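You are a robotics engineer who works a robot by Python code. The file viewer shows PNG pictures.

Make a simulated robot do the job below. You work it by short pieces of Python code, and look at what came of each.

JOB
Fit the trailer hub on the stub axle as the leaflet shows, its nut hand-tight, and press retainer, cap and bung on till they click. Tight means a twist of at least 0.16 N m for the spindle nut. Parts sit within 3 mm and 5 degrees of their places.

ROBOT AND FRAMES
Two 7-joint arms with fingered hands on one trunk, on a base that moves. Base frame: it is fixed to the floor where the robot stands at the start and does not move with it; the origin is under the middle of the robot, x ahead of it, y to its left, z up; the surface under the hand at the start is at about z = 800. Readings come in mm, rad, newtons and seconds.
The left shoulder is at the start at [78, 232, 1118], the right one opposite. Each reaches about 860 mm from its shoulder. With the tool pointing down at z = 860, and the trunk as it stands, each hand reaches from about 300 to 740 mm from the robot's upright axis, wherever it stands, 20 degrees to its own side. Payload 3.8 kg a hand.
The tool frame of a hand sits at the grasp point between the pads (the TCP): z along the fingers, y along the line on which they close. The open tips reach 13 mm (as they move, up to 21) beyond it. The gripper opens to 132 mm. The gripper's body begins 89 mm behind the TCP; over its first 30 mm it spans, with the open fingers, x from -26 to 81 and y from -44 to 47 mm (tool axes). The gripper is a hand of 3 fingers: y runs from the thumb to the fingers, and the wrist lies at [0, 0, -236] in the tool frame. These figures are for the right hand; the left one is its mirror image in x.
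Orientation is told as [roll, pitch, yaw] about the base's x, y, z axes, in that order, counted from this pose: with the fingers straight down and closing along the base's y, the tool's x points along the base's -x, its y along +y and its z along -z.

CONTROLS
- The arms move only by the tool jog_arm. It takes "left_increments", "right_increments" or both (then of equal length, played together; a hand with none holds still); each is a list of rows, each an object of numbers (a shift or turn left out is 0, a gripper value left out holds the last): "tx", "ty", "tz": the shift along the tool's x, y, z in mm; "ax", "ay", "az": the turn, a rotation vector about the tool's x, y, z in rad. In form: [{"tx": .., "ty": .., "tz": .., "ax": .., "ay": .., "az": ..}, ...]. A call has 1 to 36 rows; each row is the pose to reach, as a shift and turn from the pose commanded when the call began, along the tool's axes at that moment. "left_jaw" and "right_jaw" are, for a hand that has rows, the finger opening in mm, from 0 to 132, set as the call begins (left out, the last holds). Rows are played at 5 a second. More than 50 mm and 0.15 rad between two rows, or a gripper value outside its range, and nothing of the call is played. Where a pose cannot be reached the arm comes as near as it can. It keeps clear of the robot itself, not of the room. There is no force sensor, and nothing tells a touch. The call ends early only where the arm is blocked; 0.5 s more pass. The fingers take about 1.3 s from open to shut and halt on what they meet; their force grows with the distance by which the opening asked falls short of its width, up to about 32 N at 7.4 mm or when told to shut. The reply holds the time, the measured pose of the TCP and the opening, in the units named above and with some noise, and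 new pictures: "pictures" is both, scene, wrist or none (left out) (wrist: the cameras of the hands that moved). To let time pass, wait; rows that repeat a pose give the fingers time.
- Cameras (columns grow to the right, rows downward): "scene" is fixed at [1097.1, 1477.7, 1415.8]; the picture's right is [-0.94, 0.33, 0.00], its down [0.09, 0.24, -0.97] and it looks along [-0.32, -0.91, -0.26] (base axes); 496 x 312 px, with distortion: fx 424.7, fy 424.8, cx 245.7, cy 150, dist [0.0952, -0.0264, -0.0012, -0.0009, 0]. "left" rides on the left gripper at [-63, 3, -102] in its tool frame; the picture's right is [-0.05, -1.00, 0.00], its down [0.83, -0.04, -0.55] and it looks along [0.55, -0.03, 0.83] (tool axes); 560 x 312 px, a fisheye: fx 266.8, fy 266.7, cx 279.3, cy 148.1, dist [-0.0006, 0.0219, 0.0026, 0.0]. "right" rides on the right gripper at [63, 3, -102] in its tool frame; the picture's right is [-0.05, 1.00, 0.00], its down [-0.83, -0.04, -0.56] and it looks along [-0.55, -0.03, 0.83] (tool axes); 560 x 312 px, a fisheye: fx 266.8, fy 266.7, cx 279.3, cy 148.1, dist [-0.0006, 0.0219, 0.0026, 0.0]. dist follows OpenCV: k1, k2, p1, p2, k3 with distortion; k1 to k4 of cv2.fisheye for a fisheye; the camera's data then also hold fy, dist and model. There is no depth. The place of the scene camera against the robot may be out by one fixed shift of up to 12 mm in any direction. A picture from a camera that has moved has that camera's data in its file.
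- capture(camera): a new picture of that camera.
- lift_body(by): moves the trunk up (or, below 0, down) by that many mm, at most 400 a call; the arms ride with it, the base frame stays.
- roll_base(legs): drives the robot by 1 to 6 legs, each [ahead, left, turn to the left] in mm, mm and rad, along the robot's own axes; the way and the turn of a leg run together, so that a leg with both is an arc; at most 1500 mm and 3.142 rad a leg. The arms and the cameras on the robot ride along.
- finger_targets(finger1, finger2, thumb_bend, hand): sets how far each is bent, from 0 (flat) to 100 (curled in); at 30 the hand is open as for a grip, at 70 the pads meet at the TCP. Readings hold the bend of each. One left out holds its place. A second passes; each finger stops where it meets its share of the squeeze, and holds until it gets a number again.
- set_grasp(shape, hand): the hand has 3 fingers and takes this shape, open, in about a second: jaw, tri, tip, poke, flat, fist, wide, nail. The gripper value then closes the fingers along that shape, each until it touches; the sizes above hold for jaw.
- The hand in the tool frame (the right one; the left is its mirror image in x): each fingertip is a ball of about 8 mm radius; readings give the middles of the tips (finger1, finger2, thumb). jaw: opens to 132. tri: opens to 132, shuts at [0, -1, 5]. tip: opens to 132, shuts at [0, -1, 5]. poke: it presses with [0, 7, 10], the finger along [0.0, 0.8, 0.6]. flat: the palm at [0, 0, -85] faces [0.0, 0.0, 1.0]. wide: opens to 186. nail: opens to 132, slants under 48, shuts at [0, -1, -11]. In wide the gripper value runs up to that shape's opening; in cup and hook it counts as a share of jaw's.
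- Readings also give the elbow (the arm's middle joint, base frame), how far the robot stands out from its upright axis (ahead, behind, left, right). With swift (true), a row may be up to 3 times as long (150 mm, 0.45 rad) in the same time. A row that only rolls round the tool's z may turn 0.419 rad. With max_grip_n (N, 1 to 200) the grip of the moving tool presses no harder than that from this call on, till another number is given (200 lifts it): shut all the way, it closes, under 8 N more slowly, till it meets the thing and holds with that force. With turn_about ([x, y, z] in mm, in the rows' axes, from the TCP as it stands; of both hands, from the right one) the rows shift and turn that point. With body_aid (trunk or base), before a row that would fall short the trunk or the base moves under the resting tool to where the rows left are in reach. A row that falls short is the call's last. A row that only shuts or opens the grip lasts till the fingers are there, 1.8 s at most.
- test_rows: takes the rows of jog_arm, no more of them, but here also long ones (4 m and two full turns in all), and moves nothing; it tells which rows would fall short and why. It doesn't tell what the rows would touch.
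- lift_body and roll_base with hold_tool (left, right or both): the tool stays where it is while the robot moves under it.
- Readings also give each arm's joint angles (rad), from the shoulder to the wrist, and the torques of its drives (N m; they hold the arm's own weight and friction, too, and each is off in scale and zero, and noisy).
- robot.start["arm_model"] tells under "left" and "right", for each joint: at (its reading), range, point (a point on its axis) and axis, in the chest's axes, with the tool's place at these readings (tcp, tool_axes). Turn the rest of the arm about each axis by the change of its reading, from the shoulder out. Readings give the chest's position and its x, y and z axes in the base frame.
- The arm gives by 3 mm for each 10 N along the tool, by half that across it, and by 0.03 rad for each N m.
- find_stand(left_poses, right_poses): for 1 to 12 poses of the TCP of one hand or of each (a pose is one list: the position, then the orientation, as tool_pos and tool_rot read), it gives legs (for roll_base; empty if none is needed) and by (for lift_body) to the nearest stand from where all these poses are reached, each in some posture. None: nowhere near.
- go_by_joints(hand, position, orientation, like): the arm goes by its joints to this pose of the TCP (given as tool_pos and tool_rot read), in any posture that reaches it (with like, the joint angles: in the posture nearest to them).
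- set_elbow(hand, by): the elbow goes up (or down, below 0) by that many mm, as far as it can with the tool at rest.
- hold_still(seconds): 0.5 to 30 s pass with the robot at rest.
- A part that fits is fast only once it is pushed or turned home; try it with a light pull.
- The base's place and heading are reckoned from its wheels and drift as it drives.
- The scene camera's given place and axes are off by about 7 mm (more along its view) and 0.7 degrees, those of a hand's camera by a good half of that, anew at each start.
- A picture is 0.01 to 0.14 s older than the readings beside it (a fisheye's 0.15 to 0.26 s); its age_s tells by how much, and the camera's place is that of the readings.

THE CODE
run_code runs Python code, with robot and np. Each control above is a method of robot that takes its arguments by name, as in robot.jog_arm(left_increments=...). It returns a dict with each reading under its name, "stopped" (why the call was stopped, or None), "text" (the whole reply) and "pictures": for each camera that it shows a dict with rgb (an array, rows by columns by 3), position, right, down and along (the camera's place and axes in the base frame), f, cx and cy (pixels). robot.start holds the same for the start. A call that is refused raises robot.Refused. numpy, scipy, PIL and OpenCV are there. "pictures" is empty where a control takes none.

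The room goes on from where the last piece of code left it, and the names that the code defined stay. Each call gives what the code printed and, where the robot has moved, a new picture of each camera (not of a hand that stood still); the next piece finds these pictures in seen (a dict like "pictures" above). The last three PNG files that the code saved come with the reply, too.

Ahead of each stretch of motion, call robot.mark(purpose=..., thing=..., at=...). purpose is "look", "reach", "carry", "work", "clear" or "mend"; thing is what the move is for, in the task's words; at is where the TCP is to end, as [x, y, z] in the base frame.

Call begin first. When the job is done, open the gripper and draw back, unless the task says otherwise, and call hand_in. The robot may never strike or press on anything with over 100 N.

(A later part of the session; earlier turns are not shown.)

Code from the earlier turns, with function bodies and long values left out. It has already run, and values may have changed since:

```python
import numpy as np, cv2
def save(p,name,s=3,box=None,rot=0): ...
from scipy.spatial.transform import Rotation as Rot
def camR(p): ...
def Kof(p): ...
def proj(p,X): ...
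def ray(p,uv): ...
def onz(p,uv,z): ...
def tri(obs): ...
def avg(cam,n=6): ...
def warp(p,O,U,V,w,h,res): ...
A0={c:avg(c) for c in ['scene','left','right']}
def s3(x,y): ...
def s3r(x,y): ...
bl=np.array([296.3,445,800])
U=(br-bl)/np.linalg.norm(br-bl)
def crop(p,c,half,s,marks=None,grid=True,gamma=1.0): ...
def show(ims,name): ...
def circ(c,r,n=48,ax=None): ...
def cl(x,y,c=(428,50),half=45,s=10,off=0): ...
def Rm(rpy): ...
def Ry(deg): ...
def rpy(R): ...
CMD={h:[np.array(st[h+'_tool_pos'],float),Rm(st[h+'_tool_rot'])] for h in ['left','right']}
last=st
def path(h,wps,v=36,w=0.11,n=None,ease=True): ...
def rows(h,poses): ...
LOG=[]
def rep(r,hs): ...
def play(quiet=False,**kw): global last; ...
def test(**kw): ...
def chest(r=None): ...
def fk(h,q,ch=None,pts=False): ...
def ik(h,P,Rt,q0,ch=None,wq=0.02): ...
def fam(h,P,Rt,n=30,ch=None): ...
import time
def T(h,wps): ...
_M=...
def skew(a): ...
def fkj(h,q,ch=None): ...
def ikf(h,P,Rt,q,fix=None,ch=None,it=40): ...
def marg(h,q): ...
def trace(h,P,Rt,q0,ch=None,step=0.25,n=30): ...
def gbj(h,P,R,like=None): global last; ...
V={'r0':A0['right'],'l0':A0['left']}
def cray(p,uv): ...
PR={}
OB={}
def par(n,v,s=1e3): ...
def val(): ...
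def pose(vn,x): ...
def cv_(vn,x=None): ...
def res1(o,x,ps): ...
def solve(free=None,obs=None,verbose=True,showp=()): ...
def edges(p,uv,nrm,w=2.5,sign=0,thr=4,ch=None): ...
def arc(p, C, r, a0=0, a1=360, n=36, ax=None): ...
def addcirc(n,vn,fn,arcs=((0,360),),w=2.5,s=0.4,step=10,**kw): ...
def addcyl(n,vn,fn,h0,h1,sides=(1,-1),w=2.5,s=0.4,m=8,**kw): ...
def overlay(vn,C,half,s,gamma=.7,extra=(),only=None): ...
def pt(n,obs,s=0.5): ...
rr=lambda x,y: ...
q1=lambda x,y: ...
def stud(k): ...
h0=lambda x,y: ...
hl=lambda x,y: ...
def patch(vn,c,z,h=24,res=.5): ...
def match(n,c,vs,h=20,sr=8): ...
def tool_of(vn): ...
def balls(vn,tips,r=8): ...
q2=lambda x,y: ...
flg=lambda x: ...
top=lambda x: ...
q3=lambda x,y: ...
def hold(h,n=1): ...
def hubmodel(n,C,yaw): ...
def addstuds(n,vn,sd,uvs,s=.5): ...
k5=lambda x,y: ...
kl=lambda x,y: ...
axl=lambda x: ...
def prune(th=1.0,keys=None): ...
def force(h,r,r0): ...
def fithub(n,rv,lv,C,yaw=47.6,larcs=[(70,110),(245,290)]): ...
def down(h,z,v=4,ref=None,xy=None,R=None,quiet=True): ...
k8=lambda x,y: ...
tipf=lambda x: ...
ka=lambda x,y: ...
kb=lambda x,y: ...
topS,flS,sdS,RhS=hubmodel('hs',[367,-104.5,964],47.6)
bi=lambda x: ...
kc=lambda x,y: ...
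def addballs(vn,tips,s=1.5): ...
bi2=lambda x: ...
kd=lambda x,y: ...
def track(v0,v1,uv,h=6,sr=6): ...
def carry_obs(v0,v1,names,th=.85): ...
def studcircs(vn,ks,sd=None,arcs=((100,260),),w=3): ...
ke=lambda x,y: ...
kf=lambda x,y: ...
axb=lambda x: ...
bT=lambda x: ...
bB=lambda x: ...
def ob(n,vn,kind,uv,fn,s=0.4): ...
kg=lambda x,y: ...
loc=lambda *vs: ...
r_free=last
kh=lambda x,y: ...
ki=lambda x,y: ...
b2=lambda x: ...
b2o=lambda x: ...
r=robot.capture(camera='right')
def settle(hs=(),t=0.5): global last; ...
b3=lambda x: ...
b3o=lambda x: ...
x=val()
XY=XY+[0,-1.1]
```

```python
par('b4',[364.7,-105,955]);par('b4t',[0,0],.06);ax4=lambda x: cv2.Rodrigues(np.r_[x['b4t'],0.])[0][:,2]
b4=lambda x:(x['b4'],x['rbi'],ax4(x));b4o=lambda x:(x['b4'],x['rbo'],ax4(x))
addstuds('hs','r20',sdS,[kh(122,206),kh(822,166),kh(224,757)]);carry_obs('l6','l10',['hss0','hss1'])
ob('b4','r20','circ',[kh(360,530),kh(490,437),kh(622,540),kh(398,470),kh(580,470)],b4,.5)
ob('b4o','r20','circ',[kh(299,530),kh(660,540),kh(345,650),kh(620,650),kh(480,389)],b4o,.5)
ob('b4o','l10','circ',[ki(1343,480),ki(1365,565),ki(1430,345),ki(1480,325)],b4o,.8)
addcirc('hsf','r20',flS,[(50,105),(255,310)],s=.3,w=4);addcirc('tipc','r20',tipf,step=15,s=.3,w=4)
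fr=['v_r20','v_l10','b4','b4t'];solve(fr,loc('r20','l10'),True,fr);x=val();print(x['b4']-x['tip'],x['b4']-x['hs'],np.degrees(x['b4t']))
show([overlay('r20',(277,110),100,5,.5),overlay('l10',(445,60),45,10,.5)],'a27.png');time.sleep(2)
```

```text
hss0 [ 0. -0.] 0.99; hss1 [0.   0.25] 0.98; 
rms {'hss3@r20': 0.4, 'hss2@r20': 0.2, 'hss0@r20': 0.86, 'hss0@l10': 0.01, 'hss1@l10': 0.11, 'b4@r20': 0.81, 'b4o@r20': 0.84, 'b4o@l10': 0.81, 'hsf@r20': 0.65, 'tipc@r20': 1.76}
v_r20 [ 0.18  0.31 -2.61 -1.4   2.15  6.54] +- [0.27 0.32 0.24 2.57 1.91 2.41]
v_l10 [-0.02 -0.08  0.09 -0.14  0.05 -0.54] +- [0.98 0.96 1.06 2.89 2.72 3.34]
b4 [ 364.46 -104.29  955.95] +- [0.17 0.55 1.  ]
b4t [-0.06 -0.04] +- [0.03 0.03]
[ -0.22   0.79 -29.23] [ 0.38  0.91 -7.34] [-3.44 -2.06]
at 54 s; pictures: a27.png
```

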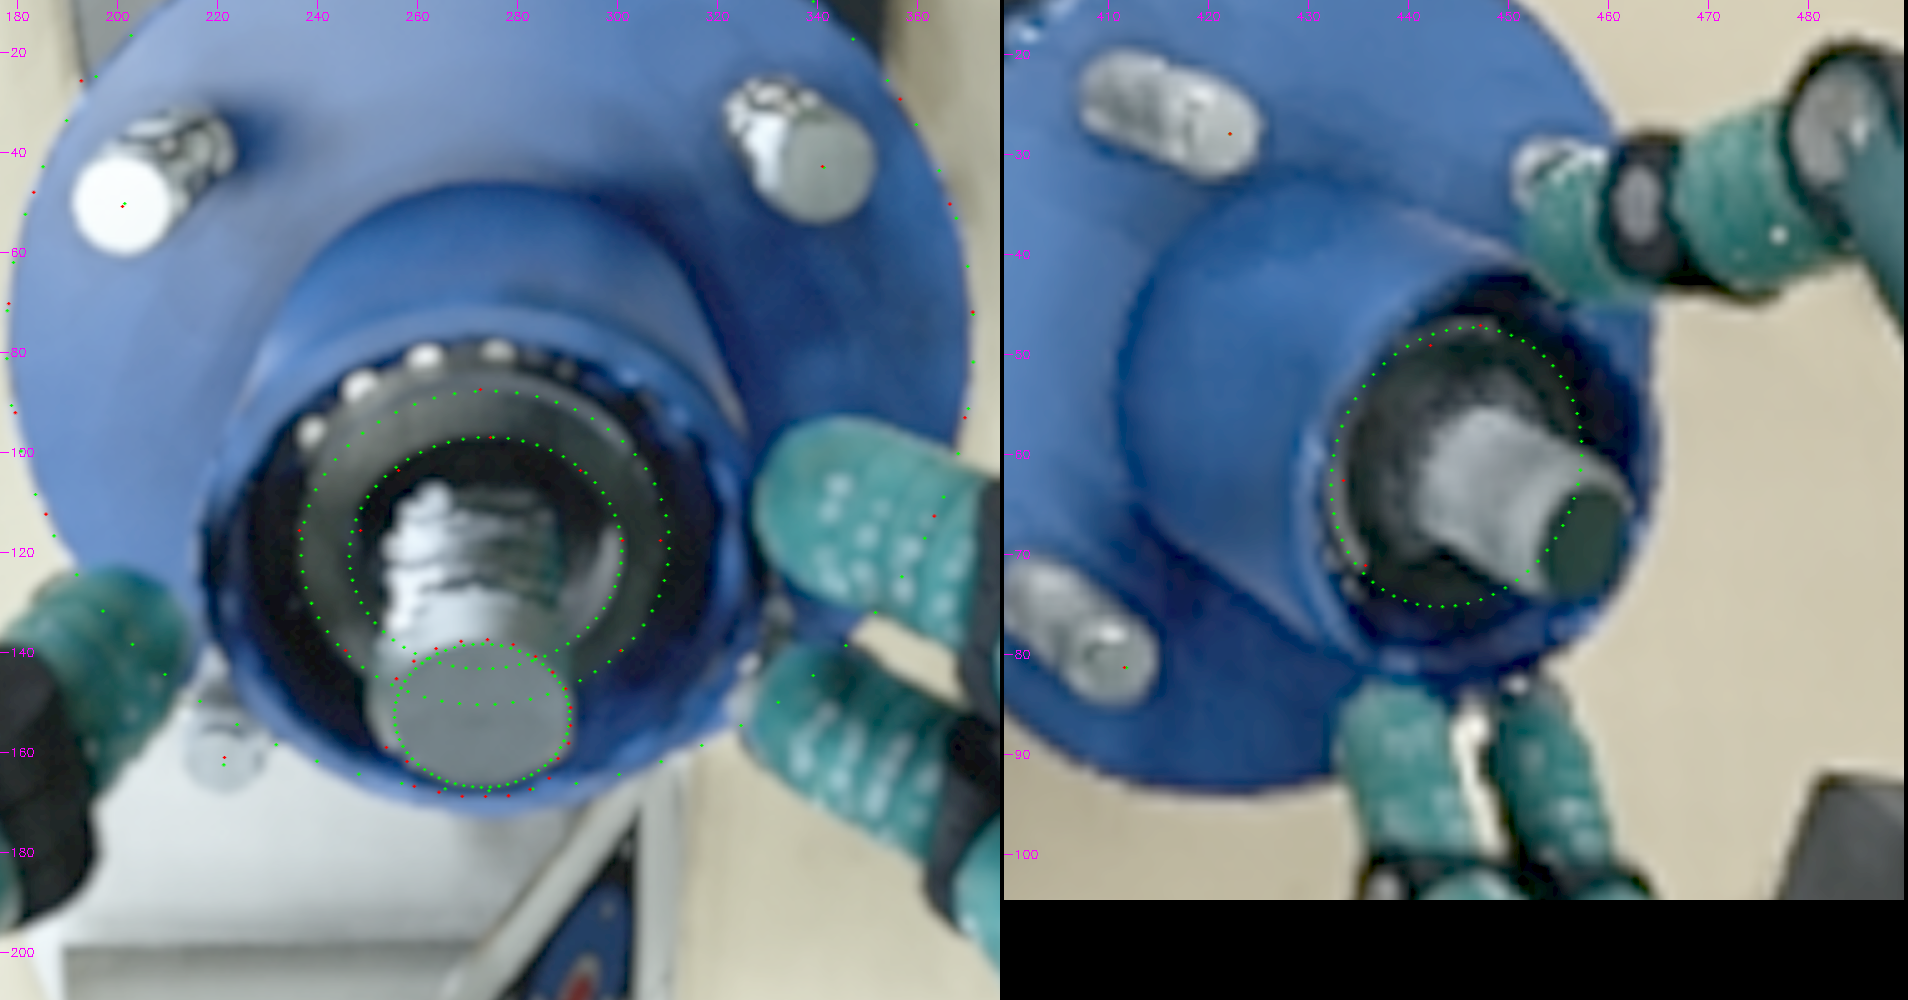

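```python
x=val()
kk=lambda X,Y,c,off: cl(X,Y,c,28,12,off)
r10=cv_('r10');r5=cv_('r5')
for z in [808,815,822]: print(z,'washer r10',onz(r10,kk(1100,468,(163,238),676),z),'r5',onz(r5,kk(400,435,(172,218),0),z))
for z in [820,828,835]: print(z,'ret r10',onz(r10,kk(905,325,(163,238),676),z),'r5',onz(r5,kk(245,300,(172,218),0),z))
for z in [840,850]: print(z,'cap',onz(r5,kk(1648,383,(95,163),1352),z))
# scene camera against known points
V['s0']=A0['scene'];sc=lambda X,Y:(185+(X-3.5)/8,115+(Y-3.5)/8)
par('bung',[533,-243,812]);ob('bung','r0','pt',s3r(875,570),lambda x:x['bung'],.7);ob('bung','r1','pt',s3(1025,741),lambda x:x['bung'],.8);ob('bung','s0','pt',sc(386,445),lambda x:x['bung'],.4)
ob('hubt','s0','pt',sc(585,143),lambda x:x['hub'],.5);ob('hubf','s0','pt',sc(584,230),lambda x:x['hub']+[0,0,x['zf']],.5)
par('cap',[725,105,845]);ob('cap','s0','pt',sc(209,650),lambda x:x['cap'],.4);ob('cap','r5','pt',kk(1648,383,(95,163),1352),lambda x:x['cap'],.7);ob('cap','r0','pt',s3r(482,374),lambda x:x['cap'],.7)
par('ret',[600,170,830]);ob('ret','s0','pt',sc(574,752),lambda x:x['ret'],.4);ob('ret','r10','pt',kk(905,325,(163,238),676),lambda x:x['ret'],.5)
par('wsh',[590,250,815]);ob('wsh','s0','pt',sc(660,850),lambda x:x['wsh'],.8);ob('wsh','r10','pt',kk(1100,468,(163,238),676),lambda x:x['wsh'],.5);ob('wsh','r5','pt',kk(400,435,(172,218),0),lambda x:x['wsh'],.5)
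ob('brs','s0','pt',sc(118,313),lambda x:np.array([616.5,-523,816]),.5)
ks=[k for k in OB if k.split('@')[0] in('bung','hubt','hubf','cap','ret','wsh','brs')]
solve(['he_s','bung','cap','ret','wsh'],ks,True,['he_s','bung','cap','ret','wsh'])
S2=cv_('s0');print('nut',onz(S2,sc(495,675),816),onz(S2,sc(495,675),820))
print('leaflet tr',tri([(S2,sc(690,88)),(cv_('r0'),s3r(345,465))]))
up=np.array([1,.05,0])*.5+np.array([0,0,.866]);O=bl+np.array([4,4,4])+up*340-U*10
LF=[O+U*440-up*37, O+U*0-up*37];print(LF)
def lclear(h,q,ch=None):
    p,R,J,_=fkj(h,q,ch);pts=np.vstack([np.linspace(J[2],J[3],8),np.linspace(J[3],J[4],4),np.linspace(J[4],J[5],14),np.linspace(J[5],p-R[:,2]*90,6)])
    d=pts-LF[0];a=np.clip(d@(-U),0,440);b=np.clip(d@(-up),0,305)
    return np.linalg.norm(d-np.outer(a,-U)-np.outer(b,-up),axis=1).min()
ql=np.array(last['left_joint angles'])
for nm,P in [('washer',[592,250,825]),('nut',[590,70,815])]:
    print(nm)
    for q1 in [1.6,1.8,2.0,2.2,2.4,2.6,2.8]:
        q,e,J=ikf('left',np.array(P,float),Ry(0),[q1,1.1,-1.7,1.3,-1.2,1.1,0],fix=0,it=100)
        print('  ',q,'e %.1f'%e,J[3].round(),'clear %.0f'%lclear('left',q))
```

```text
808 washer r10 [599.69 312.31 808.  ] r5 [599.5  307.19 808.  ]
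815 washer r10 [594.47 301.67 815.  ] r5 [595.17 298.34 815.  ]
822 washer r10 [589.24 291.02 822.  ] r5 [590.84 289.49 822.  ]
820 ret r10 [616.22 255.8  820.  ] r5 [613.32 255.28 820.  ]
828 ret r10 [609.57 244.65 828.  ] r5 [607.9  245.97 828.  ]
835 ret r10 [603.76 234.89 835.  ] r5 [603.16 237.82 835.  ]
840 cap [730.64 108.27 840.  ]
850 cap [720.07 100.21 850.  ]
rms {'bung@r0': 0.15, 'bung@r1': 0.12, 'bung@s0': 0.05, 'hubt@s0': 0.26, 'hubf@s0': 0.44, 'cap@s0': 0.07, 'cap@r5': 0.22, 'cap@r0': 0.09, 'ret@s0': 0.02, 'ret@r10': 0.02, 'wsh@s0': 0.42, 'wsh@r10': 0.27, 'wsh@r5': 0.4, 'brs@s0': 0.18}
he_s [  1.62   6.07   1.09 -11.14   8.83  -0.97] +- [4.88 6.51 8.69 3.17 2.52 5.91]
bung [ 532.12 -238.95  809.78] +- [1.38 1.3  1.62]
cap [728.48 105.82 843.01] +- [2.01 1.83 1.99]
ret [606.67 239.89 831.42] +- [1.87 2.89 1.98]
wsh [595.85 302.86 813.09] +- [1.93 3.63 2.53]
nut [595.9  113.21 816.  ] [599.26 122.41 820.  ]
leaflet tr (array([ 466.14,   35.73, 1064.47]), [array([1.1, 0.3]), array([-1.3,  2.6])])
[array([ 473.22,   27.11, 1066.4 ]), array([ 451.3 ,  466.56, 1066.4 ])]
washer
   [ 1.6   1.03 -1.1   1.38 -1.67  1.55 -0.88] e 0.0 [ 345.  418. 1071.] clear 4
   [ 1.8   1.08 -1.45  1.39 -1.48  1.37 -0.88] e 0.0 [ 349.  415. 1118.] clear 30
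   [ 2.    1.08 -1.79  1.39 -1.29  1.21 -0.91] e 0.0 [ 353.  401. 1159.] clear 54
   [ 2.2   1.01 -2.14  1.38 -1.06  1.04 -0.99] e 0.0 [ 358.  374. 1200.] clear 73
   [ 2.4   0.83 -2.58  1.37 -0.63  0.84 -1.21] e 0.0 [ 364.  318. 1243.] clear 88
   [ 2.6   0.33 -3.3   1.45  0.67  0.66 -2.08] e 62.9 [ 354.  214. 1286.] clear 100
   [ 2.8   0.57 -3.06  1.78 -0.03  0.35 -1.56] e 92.8 [ 314.  199. 1339.] clear 59
nut
   [ 1.6   0.56 -0.9   1.23 -1.95  1.73 -0.66] e 0.0 [ 386.  286. 1016.] clear 5
   [ 1.8   0.66 -1.3   1.24 -1.63  1.49 -0.61] e 0.0 [ 396.  296. 1078.] clear 12
   [ 2.    0.68 -1.67  1.24 -1.36  1.27 -0.63] e 0.0 [ 399.  285. 1132.] clear 45
   [ 2.2   0.62 -2.04  1.24 -1.03  1.07 -0.72] e 0.0 [ 395.  256. 1182.] clear 68
   [ 2.4   0.45 -2.49  1.23 -0.5   0.86 -0.97] e 0.0 [ 381.  196. 1225.] clear 77
   [ 2.6  -0.11 -3.35  1.28  0.95  0.87 -1.85] e 55.4 [ 336.   84. 1247.] clear 71
   [ 2.8   0.15 -2.94  1.41  0.7   0.51 -1.88] e 178.5 [ 285.   46. 1285.] clear 97
at 54 s; pictures: none, as the robot has not moved
```

```python
def simq(h,q,poses,W=None,ch=None,sub=2):
    q=np.array(q,float);out=[];W=np.ones(7) if W is None else np.array(W,float)
    for P,Rt in poses:
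        for k in range(12):
            p,R,J,Jc=fkj(h,q,ch);e=np.r_[P-p,200*cv2.Rodrigues(Rt@R.T)[0].ravel()]
            if np.linalg.norm(e)<.05: break
            Jc=Jc.copy();Jc[3:]*=200
            dq=W*(Jc.T@np.linalg.solve((Jc*W)@Jc.T+4*np.eye(6),e));q+=dq*min(1,.05/np.abs(dq).max())
        out.append(q.copy())
    return out
def seg(h,r0,r1,via=()):
    p0,Ra=fkj(h,np.array(r0[h+'_joint angles']),chest(r0))[:2];p1,Rb=fkj(h,np.array(r1[h+'_joint angles']),chest(r0))[:2]
    sv=CMD[h];CMD[h]=[p0,Ra];pp=path(h,list(via)+[(p1,Rb)],n=60,ease=False);CMD[h]=sv
    q=simq(h,r0[h+'_joint angles'],pp,ch=chest(r0))[-1];qa=np.array(r1[h+'_joint angles'])
    nv=np.linalg.svd(fkj(h,qa,chest(r1))[3])[2][-1];nv*=np.sign(nv[0]);rg=_M[h]['rg']
    print(np.round(r1[h+'_tool_pos']),'pinv',q,'real',qa,'null diff %.3f'%(nv@(qa-q)),'centering %.2f'%(nv@(rg.mean(1)-qa)))
for i in range(len(LOG)-1):
    if np.linalg.norm(np.array(LOG[i]['right_tool_pos'])-LOG[i+1]['right_tool_pos'])>25: seg('right',LOG[i],LOG[i+1])
```

```text
[ 303. -522.  934.] pinv [ 2.02  2.32 -1.67  2.06 -1.34  1.49 -0.09] real [ 2.    2.32 -1.66  2.06 -1.34  1.48 -0.09] null diff -0.026 centering -2.45
[ 302. -524.  882.] pinv [ 1.96  2.29 -1.79  2.08 -1.4   1.31 -0.08] real [ 1.96  2.29 -1.79  2.08 -1.4   1.31 -0.08] null diff 0.005 centering -2.49
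[ 305. -521.  926.] pinv [ 2.    2.31 -1.68  2.08 -1.35  1.45 -0.08] real [ 2.02  2.31 -1.7   2.08 -1.36  1.46 -0.07] null diff 0.026 centering -2.49
[ 367. -106. 1084.] pinv [ 2.44  1.17 -1.34  2.04 -0.96  1.65  1.39] real [ 2.36  1.15 -1.24  2.04 -0.98  1.7   1.42] null diff -0.141 centering -0.54
[ 365. -105. 1042.] pinv [ 2.3   1.15 -1.28  2.13 -1.06  1.62  1.46] real [ 2.3   1.15 -1.28  2.13 -1.06  1.62  1.46] null diff -0.004 centering -0.55
[ 365. -107.  961.] pinv [ 2.17  1.13 -1.36  2.24 -1.25  1.5   1.52] real [ 2.17  1.13 -1.37  2.24 -1.25  1.49  1.52] null diff 0.010 centering -0.61
[ 366. -105. 1027.] pinv [ 2.26  1.14 -1.3   2.15 -1.1   1.59  1.47] real [ 2.26  1.14 -1.29  2.15 -1.11  1.59  1.47] null diff -0.013 centering -0.54
[ 620. -522.  874.] pinv [ 1.79  1.16 -1.47  0.57 -1.33  1.51  0.15] real [ 1.78  1.16 -1.44  0.57 -1.35  1.51  0.15] null diff -0.038 centering -0.25
[ 619. -524.  822.] pinv [ 1.69  1.13 -1.43  0.55 -1.33  1.42  0.14] real [ 1.69  1.13 -1.43  0.55 -1.34  1.42  0.14] null diff -0.008 centering -0.21
[ 617. -525.  855.] pinv [ 1.74  1.16 -1.43  0.58 -1.35  1.48  0.15] real [ 1.74  1.16 -1.43  0.58 -1.35  1.48  0.15] null diff -0.003 centering -0.24
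[ 623. -526.  822.] pinv [ 1.7   1.09 -1.43  0.48 -1.34  1.44  0.1 ] real [ 1.7   1.09 -1.42  0.48 -1.34  1.44  0.1 ] null diff -0.002 centering -0.17
[ 619. -523.  850.] pinv [ 1.73  1.15 -1.43  0.58 -1.35  1.47  0.15] real [ 1.73  1.15 -1.42  0.58 -1.35  1.47  0.15] null diff -0.005 centering -0.22
[ 366. -105. 1012.] pinv [ 2.19  1.14 -1.25  2.17 -1.14  1.6   1.5 ] real [ 2.24  1.15 -1.3   2.17 -1.13  1.57  1.48] null diff 0.076 centering -0.56
[ 364. -101.  981.] pinv [ 2.19  1.13 -1.33  2.22 -1.2   1.52  1.52] real [ 2.18  1.13 -1.33  2.22 -1.2   1.52  1.52] null diff -0.011 centering -0.55
at 54 s; pictures: none, as the robot has not moved
```

```python
def simshow(h,q,wps,n=12,ch=None,every=1):
    sv=CMD[h];pp=path(h,wps,n=n*5,ease=False);qs=simq(h,q,pp,ch=ch)
    for (P,Rt),q in list(zip(pp,qs))[4::5]:
        print('  ',P.round(),q,'elb',fkj(h,q,ch)[2][3].round(),'clear %.0f'%lclear(h,q,ch),'marg %.2f'%marg(h,q).min())
    return qs[-1]
wp=[([520,230,1150],None),([590,295,1060],None),([596,303,890],None),([596,303,820],None)]
simshow('left',ql,wp,8)
for q1 in [2.6,2.8]:
    q,e,J=ikf('left',CMD['left'][0],CMD['left'][1],ql+np.array([q1-ql[0],0,-(q1-ql[0])*1.3,0,0,0,0]),fix=0);print(q,e,J[3]);simshow('left',q,wp,4)
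for P in [[596,303,820],[607,240,835],[597,115,815]]:
  for q1 in [2.2,2.3,2.4]:
    q,e,J=ikf('left',np.array(P,float),Ry(0),[q1,1.0,-2.3,1.3,-1.,1.,-1],fix=0,it=100);print(P,q,'e %.1f'%e,J[3].round(),'clear %.0f'%lclear('left',q))
```

```text
[ 422.  152. 1152.] [ 2.31  1.16 -1.09  1.74 -1.03  1.97 -0.3 ] elb [ 317.  400. 1258.] clear 181 marg 0.03
   [ 478.  196. 1151.] [ 2.27  1.17 -1.11  1.55 -1.16  2.02 -0.54] elb [ 319.  406. 1247.] clear 175 marg -0.01
   [ 527.  236. 1149.] [ 2.25  1.15 -1.14  1.34 -1.27  2.05 -0.77] elb [ 324.  402. 1242.] clear 184 marg -0.04
   [ 574.  279. 1103.] [ 2.16  1.15 -1.19  1.2  -1.38  1.97 -0.98] elb [ 332.  406. 1220.] clear 170 marg 0.04
   [ 592.  297. 1040.] [ 2.04  1.17 -1.21  1.22 -1.42  1.84 -1.02] elb [ 333.  420. 1191.] clear 146 marg 0.16
   [595. 301. 968.] [ 1.91  1.19 -1.23  1.31 -1.44  1.7  -1.01] elb [ 330.  433. 1161.] clear 114 marg 0.30
   [596. 303. 892.] [ 1.78  1.18 -1.26  1.35 -1.49  1.56 -1.  ] elb [ 330.  439. 1130.] clear 64 marg 0.45
   [596. 303. 820.] [ 1.68  1.14 -1.29  1.34 -1.54  1.43 -1.  ] elb [ 332.  437. 1098.] clear 15 marg 0.58
[ 2.6   1.16 -1.36  1.91 -0.84  1.76 -0.17] 0.024406882793265857 [ 286.2   385.57 1313.61]
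   [ 478.  196. 1151.] [ 2.46  1.21 -1.42  1.55 -1.05  1.89 -0.62] elb [ 296.  407. 1282.] clear 175 marg 0.12
   [ 574.  279. 1103.] [ 2.32  1.18 -1.49  1.2  -1.23  1.85 -1.02] elb [ 318.  405. 1249.] clear 170 marg 0.16
   [595. 301. 968.] [ 2.09  1.22 -1.54  1.31 -1.29  1.57 -1.03] elb [ 325.  428. 1195.] clear 135 marg 0.43
   [596. 303. 820.] [ 1.85  1.16 -1.6   1.34 -1.38  1.29 -1.01] elb [ 337.  430. 1134.] clear 36 marg 0.72
[ 2.8   1.17 -1.63  1.91 -0.77  1.65 -0.28] 0.00019407871062699516 [ 256.37  382.92 1344.13]
   [ 478.  196. 1151.] [ 2.65  1.22 -1.7   1.55 -0.96  1.77 -0.69] elb [ 276.  402. 1311.] clear 175 marg 0.23
   [ 574.  279. 1103.] [ 2.47  1.17 -1.76  1.2  -1.09  1.74 -1.06] elb [ 308.  398. 1275.] clear 170 marg 0.26
   [595. 301. 968.] [ 2.25  1.21 -1.81  1.31 -1.16  1.47 -1.07] elb [ 321.  419. 1224.] clear 135 marg 0.54
   [596. 303. 820.] [ 2.01  1.14 -1.86  1.33 -1.24  1.17 -1.05] elb [ 341.  417. 1163.] clear 53 marg 0.70
[596, 303, 820] [ 2.2   1.06 -2.22  1.33 -0.99  1.01 -1.14] e 0.0 [ 349.  391. 1200.] clear 70
[596, 303, 820] [ 2.3   0.99 -2.44  1.33 -0.8   0.92 -1.23] e 0.0 [ 354.  367. 1220.] clear 79
[596, 303, 820] [ 2.4   0.84 -2.72  1.32 -0.46  0.81 -1.42] e 0.0 [ 362.  326. 1242.] clear 88
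[607, 240, 835] [ 2.2   0.96 -2.12  1.3  -1.02  1.08 -1.02] e 0.0 [ 365.  360. 1199.] clear 83
[607, 240, 835] [ 2.3   0.9  -2.34  1.3  -0.84  0.98 -1.1 ] e 0.0 [ 367.  338. 1220.] clear 92
[607, 240, 835] [ 2.4   0.78 -2.59  1.29 -0.55  0.88 -1.25] e 0.0 [ 369.  302. 1241.] clear 99
[597, 115, 815] [ 2.2   0.71 -2.08  1.27 -1.02  1.05 -0.79] e 0.0 [ 391.  284. 1187.] clear 72
[597, 115, 815] [ 2.3   0.64 -2.29  1.26 -0.81  0.94 -0.89] e 0.0 [ 388.  259. 1210.] clear 79
[597, 115, 815] [ 2.4   0.52 -2.54  1.26 -0.49  0.84 -1.06] e 0.0 [ 382.  221. 1230.] clear 83
at 54 s; pictures: none, as the robot has not moved
```

```python
Rpark=Rot.from_rotvec([np.radians(20),0,0]).as_matrix()@Ry(92.8)
robot.mark(purpose='clear',thing='outer bearing',at=[365,-240,1005])
pp=path('right',[([365.6,-106,1012],None),([365,-240,1005],Rpark)],v=30)
print(np.array([p for p,R in pp]).round())
test(right=pp)
qg,e,J=ikf('left',np.array([596,303,1000.]),Ry(0),[2.58,1.0,-2.3,1.3,-1.,1.,-1],fix=0,it=100);print(qg,e)
for t in np.linspace(0,1,9):
    q=ql+t*(qg-ql);p,R,J,_=fkj('left',q);print('   ',p.round(),np.degrees(rpy(R)).round(),J[3].round(),'%.0f'%lclear('left',q))
sv=CMD['left'];CMD['left']=[np.array([596,303,1000.]),Ry(0)];simshow('left',qg,[([596,303,820],None)],3);CMD['left']=sv
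```

```text
[[ 366. -106.  985.]
 [ 366. -106. 1011.]
 [ 366. -110. 1012.]
 [ 365. -126. 1012.]
 [ 365. -152. 1011.]
 [ 365. -187. 1009.]
 [ 365. -225. 1006.]
 [ 365. -240. 1005.]]
every row is in reach
right fingertips at the last pose, as now bent (base frame): [[331.0, -251.0, 996.0], [330.0, -229.0, 1004.0], [400.0, -237.0, 1002.0]]
[ 2.58  1.08 -2.36  1.25 -0.8   1.32 -1.24] 0.022254284581474326
    [ 357.  105. 1152.] [-0.  0.  0.] [ 319.  380. 1276.] 208
    [ 381.  101. 1133.] [-1.  5. -1.] [ 319.  377. 1278.] 176
    [ 410.  102. 1111.] [-2.  8. -2.] [ 319.  376. 1280.] 142
    [ 441.  112. 1089.] [-4.  9. -2.] [ 319.  374. 1281.] 112
    [ 474.  130. 1066.] [-5. 10. -2.] [ 318.  374. 1283.] 90
    [ 508.  158. 1044.] [-5.  9. -1.] [ 317.  374. 1284.] 86
    [ 540.  197. 1024.] [-5.  7. -0.] [ 316.  374. 1286.] 98
    [ 570.  245. 1009.] [-3.  4.  0.] [ 314.  376. 1288.] 118
    [ 596.  303. 1000.] [ 0. -0.  0.] [ 311.  377. 1290.] 138
   [596. 303. 940.] [ 2.49  1.08 -2.37  1.32 -0.83  1.19 -1.22] elb [ 323.  380. 1270.] clear 137 marg 0.19
   [596. 303. 880.] [ 2.39  1.05 -2.38  1.34 -0.85  1.06 -1.2 ] elb [ 337.  379. 1245.] clear 114 marg 0.19
   [596. 303. 820.] [ 2.27  1.01 -2.38  1.33 -0.86  0.94 -1.2 ] elb [ 353.  374. 1215.] clear 77 marg 0.19
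at 54 s; pictures: scene
```

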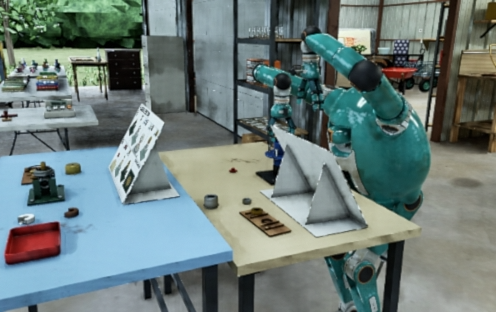

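```python
wp=[([440,175,1125],None),([520,240,1115],None),([580,288,1085],None)]
q2_=simshow('left',ql,wp,5)
qg,e,J=ikf('left',np.array([596,303,890.]),Ry(0),[2.42,1.0,-2.4,1.3,-.85,1.,-1.2],fix=0,it=100);print(qg,e)
for t in np.linspace(0,1,7):
    q=q2_+t*(qg-q2_);p,R,J,_=fkj('left',q);print('   ',p.round(),np.degrees(rpy(R)).round(),J[3].round(),'%.0f'%lclear('left',q))
pl=path('left',wp,v=36);pr=path('right',[([365.6,-106,1012],None),([365,-240,1005],Rpark)],n=len(pl))
r=test(left=pl,right=pr)
```

```text
[ 401.  142. 1135.] [ 2.3   1.17 -1.08  1.85 -1.01  1.92 -0.22] elb [ 316.  404. 1255.] clear 172 marg 0.09
   [ 445.  179. 1124.] [ 2.23  1.21 -1.1   1.75 -1.1   1.94 -0.41] elb [ 313.  419. 1240.] clear 149 marg 0.06
   [ 492.  217. 1119.] [ 2.19  1.22 -1.13  1.58 -1.2   1.97 -0.61] elb [ 314.  423. 1231.] clear 145 marg 0.04
   [ 537.  254. 1110.] [ 2.16  1.2  -1.16  1.39 -1.3   1.97 -0.81] elb [ 321.  419. 1223.] clear 153 marg 0.04
   [ 580.  288. 1085.] [ 2.12  1.16 -1.19  1.2  -1.39  1.93 -1.  ] elb [ 331.  412. 1211.] clear 162 marg 0.07
[ 2.42  1.05 -2.4   1.34 -0.82  1.07 -1.22] 0.013491350083630081
    [ 580.  288. 1085.] [0. 0. 0.] [ 331.  412. 1211.] 162
    [ 589.  268. 1050.] [-0.  1. -3.] [ 334.  404. 1217.] 148
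    [ 593.  255. 1014.] [-1.  1. -5.] [ 336.  397. 1223.] 139
    [596. 252. 978.] [-1.  2. -6.] [ 338.  391. 1230.] 137
    [596. 259. 944.] [-1.  2. -5.] [ 338.  385. 1236.] 139
    [596. 276. 915.] [-1.  1. -3.] [ 337.  381. 1244.] 135
    [596. 303. 890.] [ 0. -0. -0.] [ 335.  377. 1252.] 122
every row is in reach
left fingertips at the last pose, as now bent (base frame): [[592.0, 362.0, 1080.0], [568.0, 362.0, 1080.0], [580.0, 213.0, 1081.0]]
right fingertips at the last pose, as now bent (base frame): [[331.0, -251.0, 996.0], [330.0, -229.0, 1004.0], [400.0, -237.0, 1002.0]]
at 54 s; pictures: scene
```

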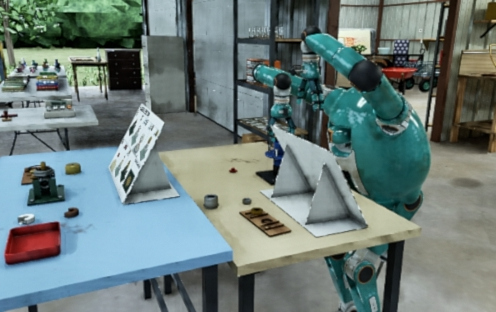

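```python
robot.mark(purpose='reach',thing='washer',at=[596,303,822])
play(left=pl,right=pr,left_jaw=70)
def elbow(h,by):
    global last
    last=robot.set_elbow(hand=h,by=by);LOG.append(last);rep(last,[h])
elbow('left',100)
V['l11']=avg('left',6);V['r21']=avg('right',6)
simshow('left',last['left_joint angles'],[([596,303,890],None),([596,303,820],None)],4)
show([overlay('l11',[600,240,815],90,6,.8,[val()['wsh'],val()['ret']]),overlay('r21',val()['tip']-[0,0,30],70,6,.7,[val()['tip']])],'a28.png');time.sleep(2)
```

```text
left pos [ 580.1  288.7 1085.3] err [0.1 0.7 0.3] rpy° [-0.11  0.06  0.11] w 70.0 bend [49.0, 49.0, 49.0]
   q [2.215, 1.18, -1.384, 1.201, -1.295, 1.85, -1.023] tq [15.38, 2.16, 4.56, -0.37, -0.12, -0.06, 0.04] elb [323.2, 410.8, 1231.3]
right pos [ 365.9 -240.9 1004.4] err [ 0.9 -0.9 -0.6] rpy° [ -0.8  -20.05  92.93] w 52.0 bend [55.0, 54.0, 54.0]
   q [1.911, 1.833, -1.199, 2.25, -0.962, 1.337, 0.815] tq [8.13, 2.32, 5.64, -1.8, 0.13, -0.08, 0.0] elb [157.6, -533.5, 1206.2]
   t 56.3 stopped None chest [32.9, -0.0, 1104.0]
left pos [ 579.7  288.2 1085.3] err [-0.3  0.2  0.3] rpy° [0.   0.06 0.11] w 70.0 bend [49.0, 49.0, 49.0]
   q [2.777, 1.023, -2.477, 1.189, -0.667, 1.461, -1.285] tq [14.81, -1.41, 2.97, -3.59, -0.15, 0.1, -0.04] elb [290.8, 353.5, 1330.2]
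   t 58.1 stopped None chest [34.2, -0.7, 1100.7]
   [ 588.  296. 1019.] [ 2.69  1.04 -2.49  1.27 -0.7   1.3  -1.27] elb [ 303.  363. 1312.] clear 135 marg 0.07
   [594. 301. 953.] [ 2.58  1.03 -2.5   1.32 -0.72  1.16 -1.27] elb [ 320.  366. 1288.] clear 135 marg 0.06
   [596. 303. 887.] [ 2.46  1.01 -2.5   1.34 -0.73  1.02 -1.26] elb [ 338.  365. 1260.] clear 122 marg 0.06
   [596. 303. 820.] [ 2.33  0.96 -2.5   1.33 -0.74  0.9  -1.26] elb [ 356.  360. 1226.] clear 82 marg 0.07
at 58 s; pictures: scene, right, left, a28.png
```

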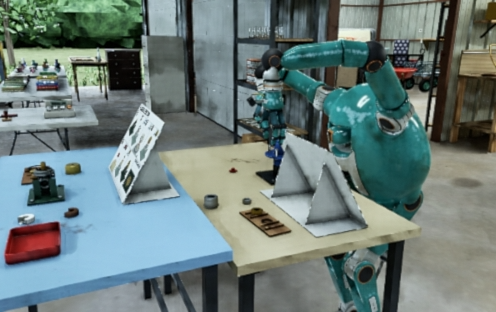

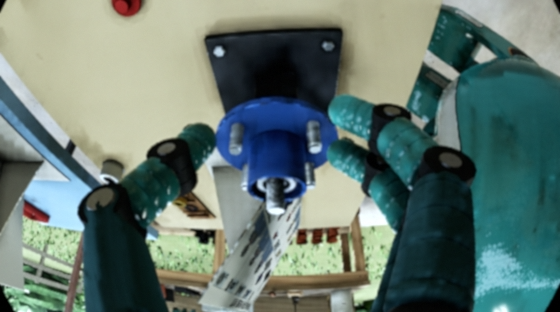

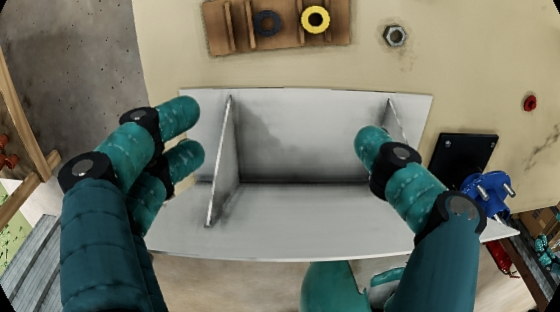

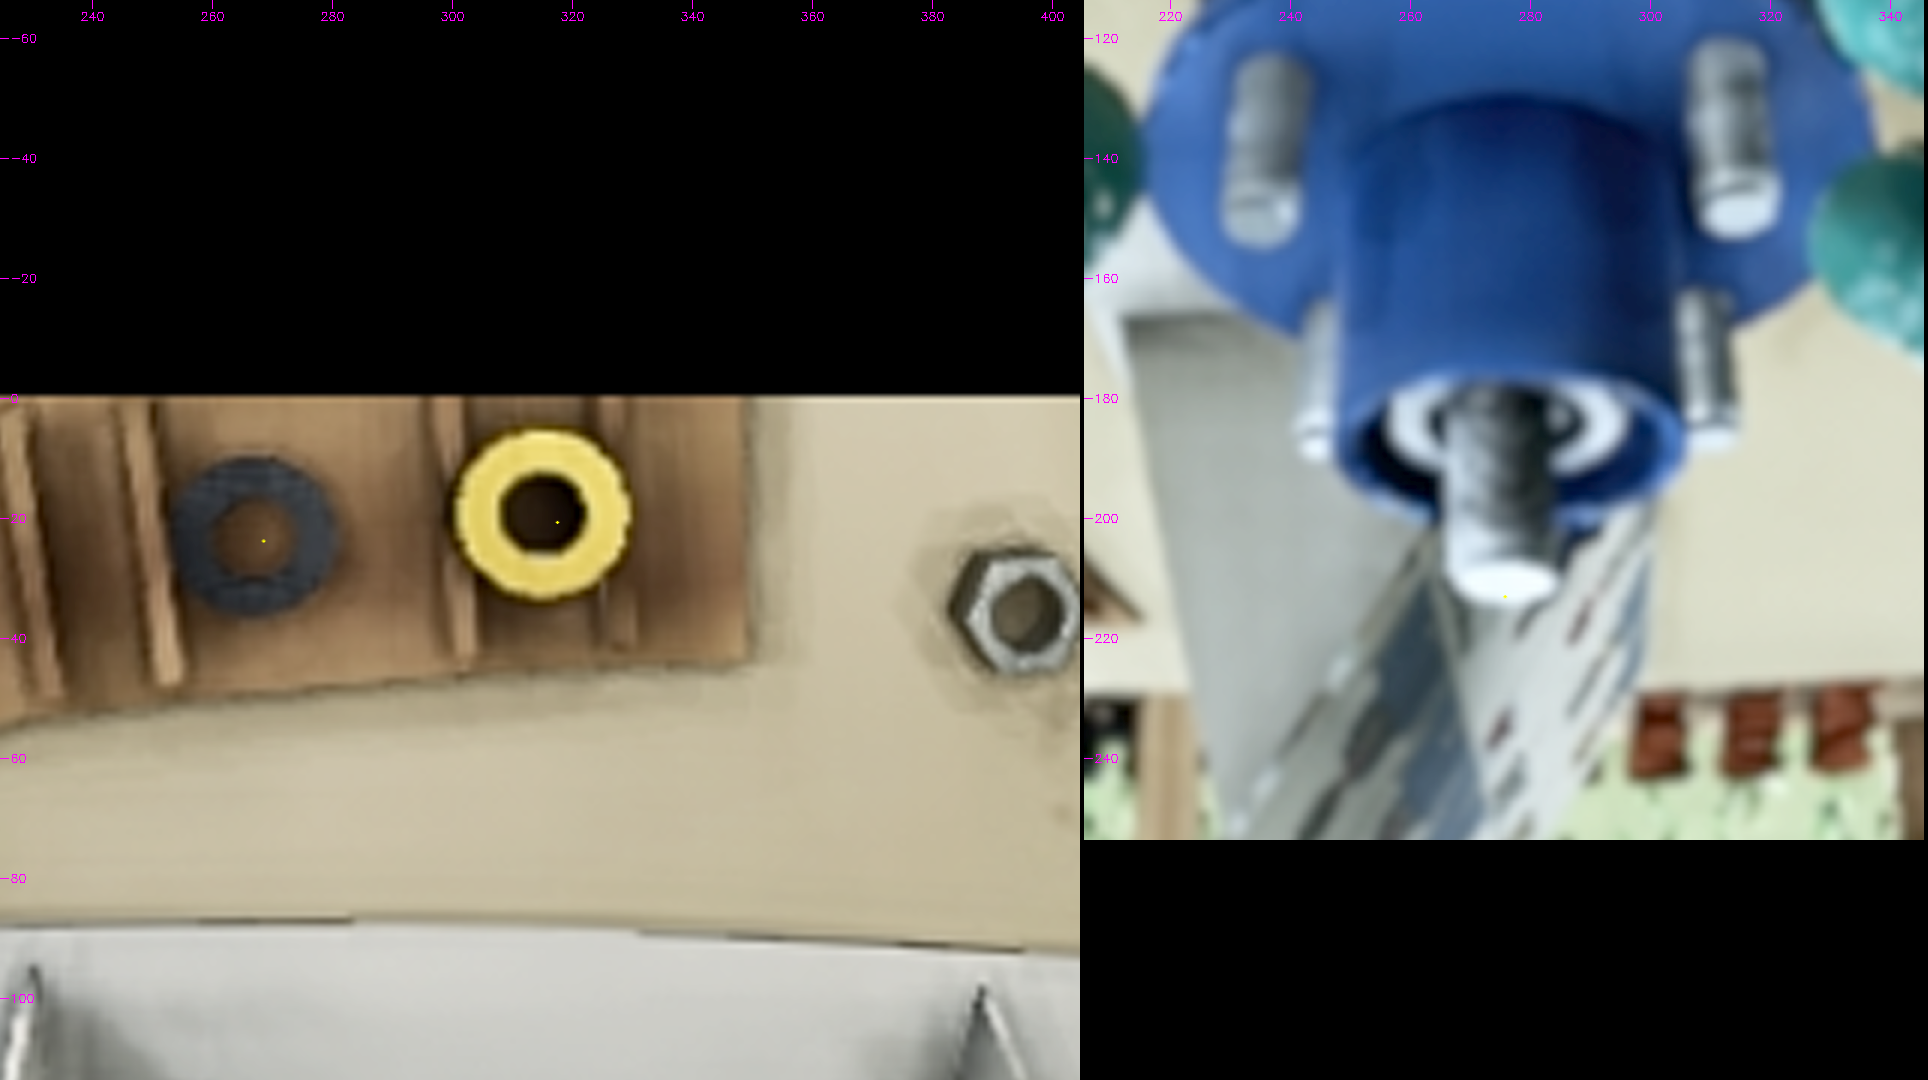

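```python
def shape(h,s):
    global last
    last=robot.set_grasp(shape=s,hand=h);LOG.append(last);print(s,last[h+'_width'],last[h+'_bend'],last[h+'_fingertips'])
l11=cv_('l11');cc=np.round(proj(l11,[600,240,815])[0]);km=lambda x,y: cl(x,y,cc,90,6)
a=onz(l11,km(170,685),818);b=onz(l11,km(130,400),818);print('rail',a,b,np.degrees(np.arctan2(*(b-a)[1::-1])))
a=onz(l11,km(30,718),806);b=onz(l11,km(745,660),806);print('edge',a,b,np.degrees(np.arctan2(*(a-b)[1::-1])))
print('washer',onz(l11,km(254,537),809),'ret',onz(l11,km(543,514),830),'nut',onz(l11,km(1025,613),816))
shape('left','nail')
pp=path('left',[([594,303,960],Ry(60)),([596,305,880],Ry(97))],v=30,w=.14);test(left=pp)
play(left=pp,left_jaw=48);settle();print(last['left_fingertips'],'clear',lclear('left',np.array(last['left_joint angles'])))
V['l12']=avg('left',6)
show([crop(V['l12'],(280,110),110,5,gamma=.8)],'a29.png');time.sleep(2)
```

```text
rail [561.91 322.64 818.  ] [627.82 333.04 818.  ] 8.964268549891887
edge [550.39 357.26 806.  ] [575.44 187.51 806.  ] 98.39417384809299
washer [596.08 305.1  809.  ] ret [607.99 242.88 830.  ] nut [598.7 122.2 816. ]
nail 131.2 [30.0, 30.0, 32.0] [[-12.0, 72.8, 6.2], [11.7, 72.8, 6.6], [-0.4, -72.7, 4.4]]
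every row is in reach
left fingertips at the last pose, as now bent (base frame): [[522.0, 308.0, 874.0], [525.0, 284.0, 874.0], [668.0, 314.0, 875.0]]
left pos [594.4 305.3 879.5] err [-1.6  0.3 -0.5] rpy° [ 0.06  0.23 96.77] w 48.5 bend [59.0, 59.0, 42.0]
   q [2.285, 1.129, -2.162, 1.347, -1.012, 1.15, 0.559] tq [16.17, 1.54, 3.85, -2.01, -0.12, -0.04, 0.01] elb [330.4, 400.8, 1223.8]
   t 62.6 stopped None chest [33.6, -0.1, 1101.5]
[[-11.9, 32.2, -11.4], [11.7, 31.2, -10.3], [0.3, -32.6, -11.5]] clear 107.15942459430762
at 63 s; pictures: scene, left, a29.png
```

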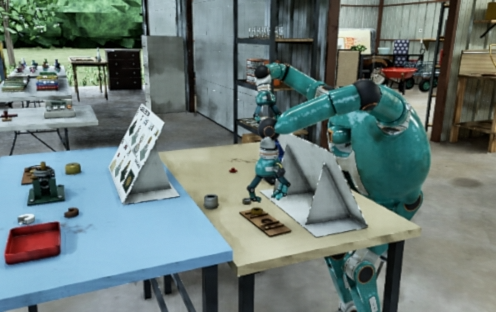

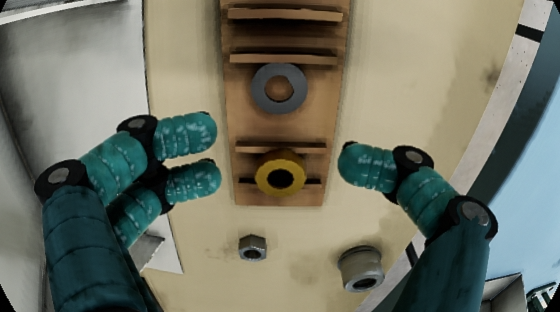

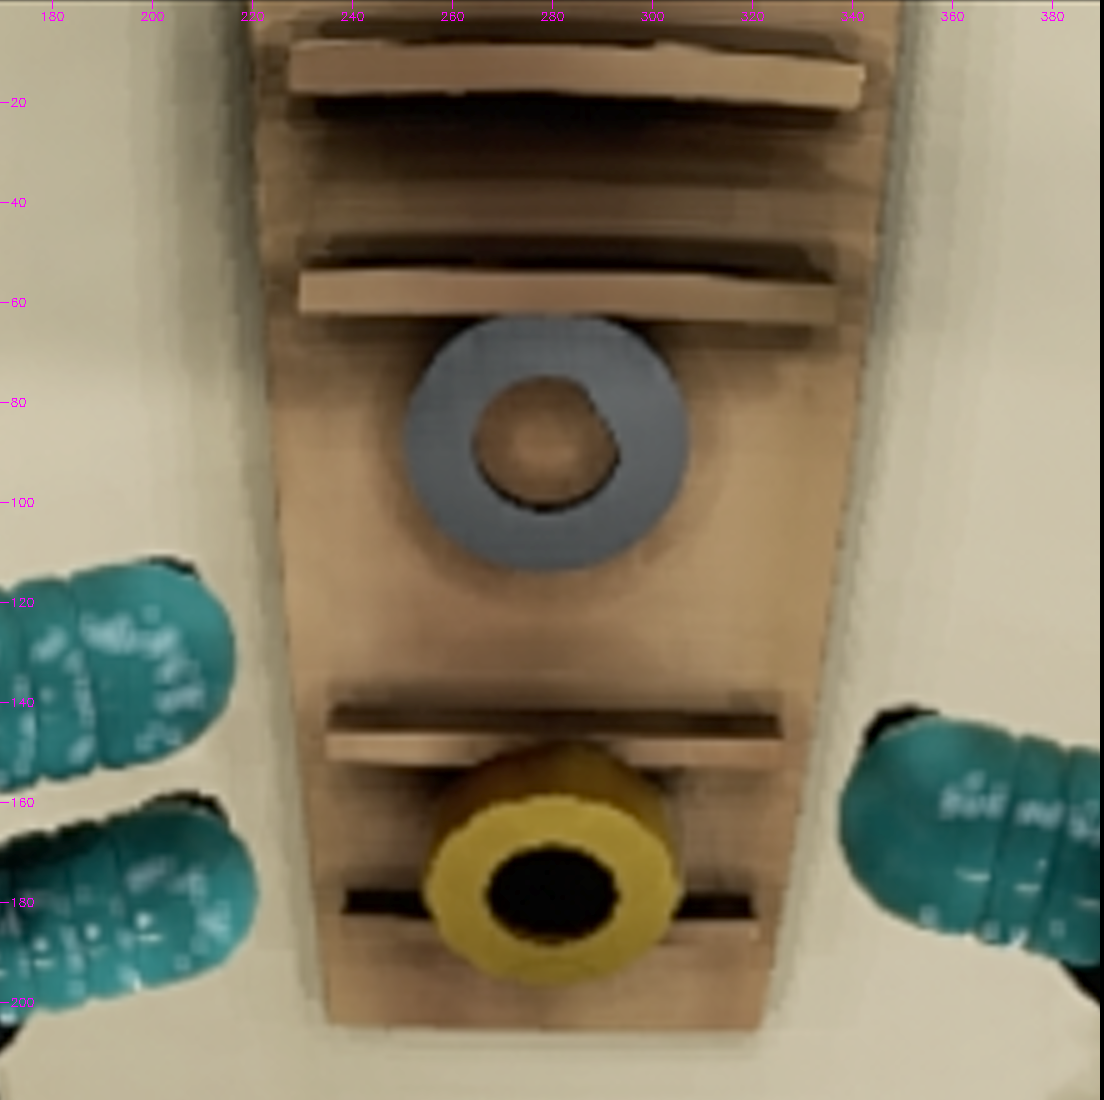

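```python
def rect(vn,C,h=30,res=.1,gamma=1,marks=()):
    im=warp(cv_(vn) if isinstance(vn,str) else vn,[C[0]+h,C[1]+h,C[2]],[0,-1,0],[-1,0,0],2*h,2*h,res)
    im=np.ascontiguousarray((255*(im/255.)**gamma).astype(np.uint8))
    for m in marks:
        for X in np.atleast_2d(m): cv2.circle(im,(int(round((C[1]+h-X[1])/res)),int(round((C[0]+h-X[0])/res))),1,(255,0,0),-1)
    return im
kn=lambda x,y: cl(x,y,(280,110),110,5)
for k in [k for k in OB if k.split('@')[0] in('wsh','ret')]: del OB[k]
par('W',[596,305,809]);par('rwo',19);par('rwi',10);wo=lambda x:(x['W'],x['rwo']);wi=lambda x:(x['W'],x['rwi'])
par('RT',[608,243,830]);par('rro',18);ro=lambda x:(x['RT'],x['rro'])
ob('wo','l12','circ',[kn(406,440),kn(690,440),kn(547,572),kn(450,342),kn(645,342)],wo,.5);ob('wo','l11','circ',[km(172,537),km(336,537),km(254,457),km(254,618)],wo,.5)
ob('ro','l12','circ',[kn(424,885),kn(683,885),kn(553,795),kn(553,984)],ro,.5);ob('ro','l11','circ',[km(455,514),km(631,514),km(543,428),km(543,601)],ro,.5)
par('N',[598,122,816]);ob('N','l11','pt',km(1028,614),lambda x:x['N'],.4);ob('N','l12','pt',(253.5,254.5),lambda x:x['N'],.6)
ob('cap','l12','pt',(364.5,284),lambda x:x['cap'],.8)
ob('ret','s0','pt',sc(574,752),lambda x:x['RT'],.4);ob('ret','r10','pt',kk(905,325,(163,238),676),lambda x:x['RT'],.7);ob('wsh','r10','pt',kk(1100,468,(163,238),676),lambda x:x['W'],.7)
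del PR['wsh'],PR['ret']
fr=['W','rwo','RT','rro','N','cap'];ks=loc('l11','l12')+['ret@s0','ret@r10','wsh@r10','cap@s0','cap@r5','cap@r0']
solve(fr,ks,False,fr)
addcirc('wo','l12',wo,[(30,330)],s=.25,w=2);addcirc('wo','l11',wo,s=.25,w=1.5,step=20);addcirc('ro','l12',ro,[(90,270)],s=.25,w=2);addcirc('ro','l11',ro,s=.25,w=1.5,step=20)
solve(fr+['v_l11','v_l12'],ks,True,fr+['v_l11','v_l12']);x=val()
show([rect('l12',x['W'],28,.08,.8,[circ(x['W'],x['rwo']),circ(x['W'],10.3)]),rect('l12',x['RT'],28,.08,.5,[circ(x['RT'],x['rro'])]),rect('l11',x['RT'],28,.1,.6)],'a30.png');time.sleep(2)
```

```text
W [597.61 305.11 814.04] +- [0.21 0.38 1.06]
rwo [18.81] +- [0.18]
RT [608.81 243.11 831.2 ] +- [0.27 0.5  0.74]
rro [18.76] +- [0.22]
N [599.73 123.98 821.32] +- [0.59 1.06 1.24]
cap [729.86 106.89 843.05] +- [0.98 1.16 0.86]
rms {'wo@l12': 0.19, 'wo@l11': 0.28, 'ro@l12': 0.49, 'ro@l11': 0.15, 'N@l11': 0.06, 'N@l12': 0.09, 'cap@l12': 0.28, 'ret@s0': 0.3, 'ret@r10': 0.12, 'wsh@r10': 0.13, 'cap@s0': 0.04, 'cap@r5': 0.36, 'cap@r0': 0.1}
W [596.25 304.11 813.22] +- [0.71 0.87 1.13]
rwo [19.06] +- [0.14]
RT [607.66 241.93 830.46] +- [0.69 0.9  0.9 ]
rro [18.48] +- [0.13]
N [598.96 122.7  821.05] +- [0.91 1.65 1.72]
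cap [729.13 106.21 843.24] +- [0.97 1.17 0.96]
v_l11 [ 0.38  0.02  0.49 -0.93  1.98  0.17] +- [0.99 1.   1.08 2.78 2.94 3.13]
v_l12 [-0.88  0.32 -0.61  0.28 -3.57  1.42] +- [0.83 0.92 0.87 3.26 3.26 3.29]
at 63 s; pictures: a30.png
```

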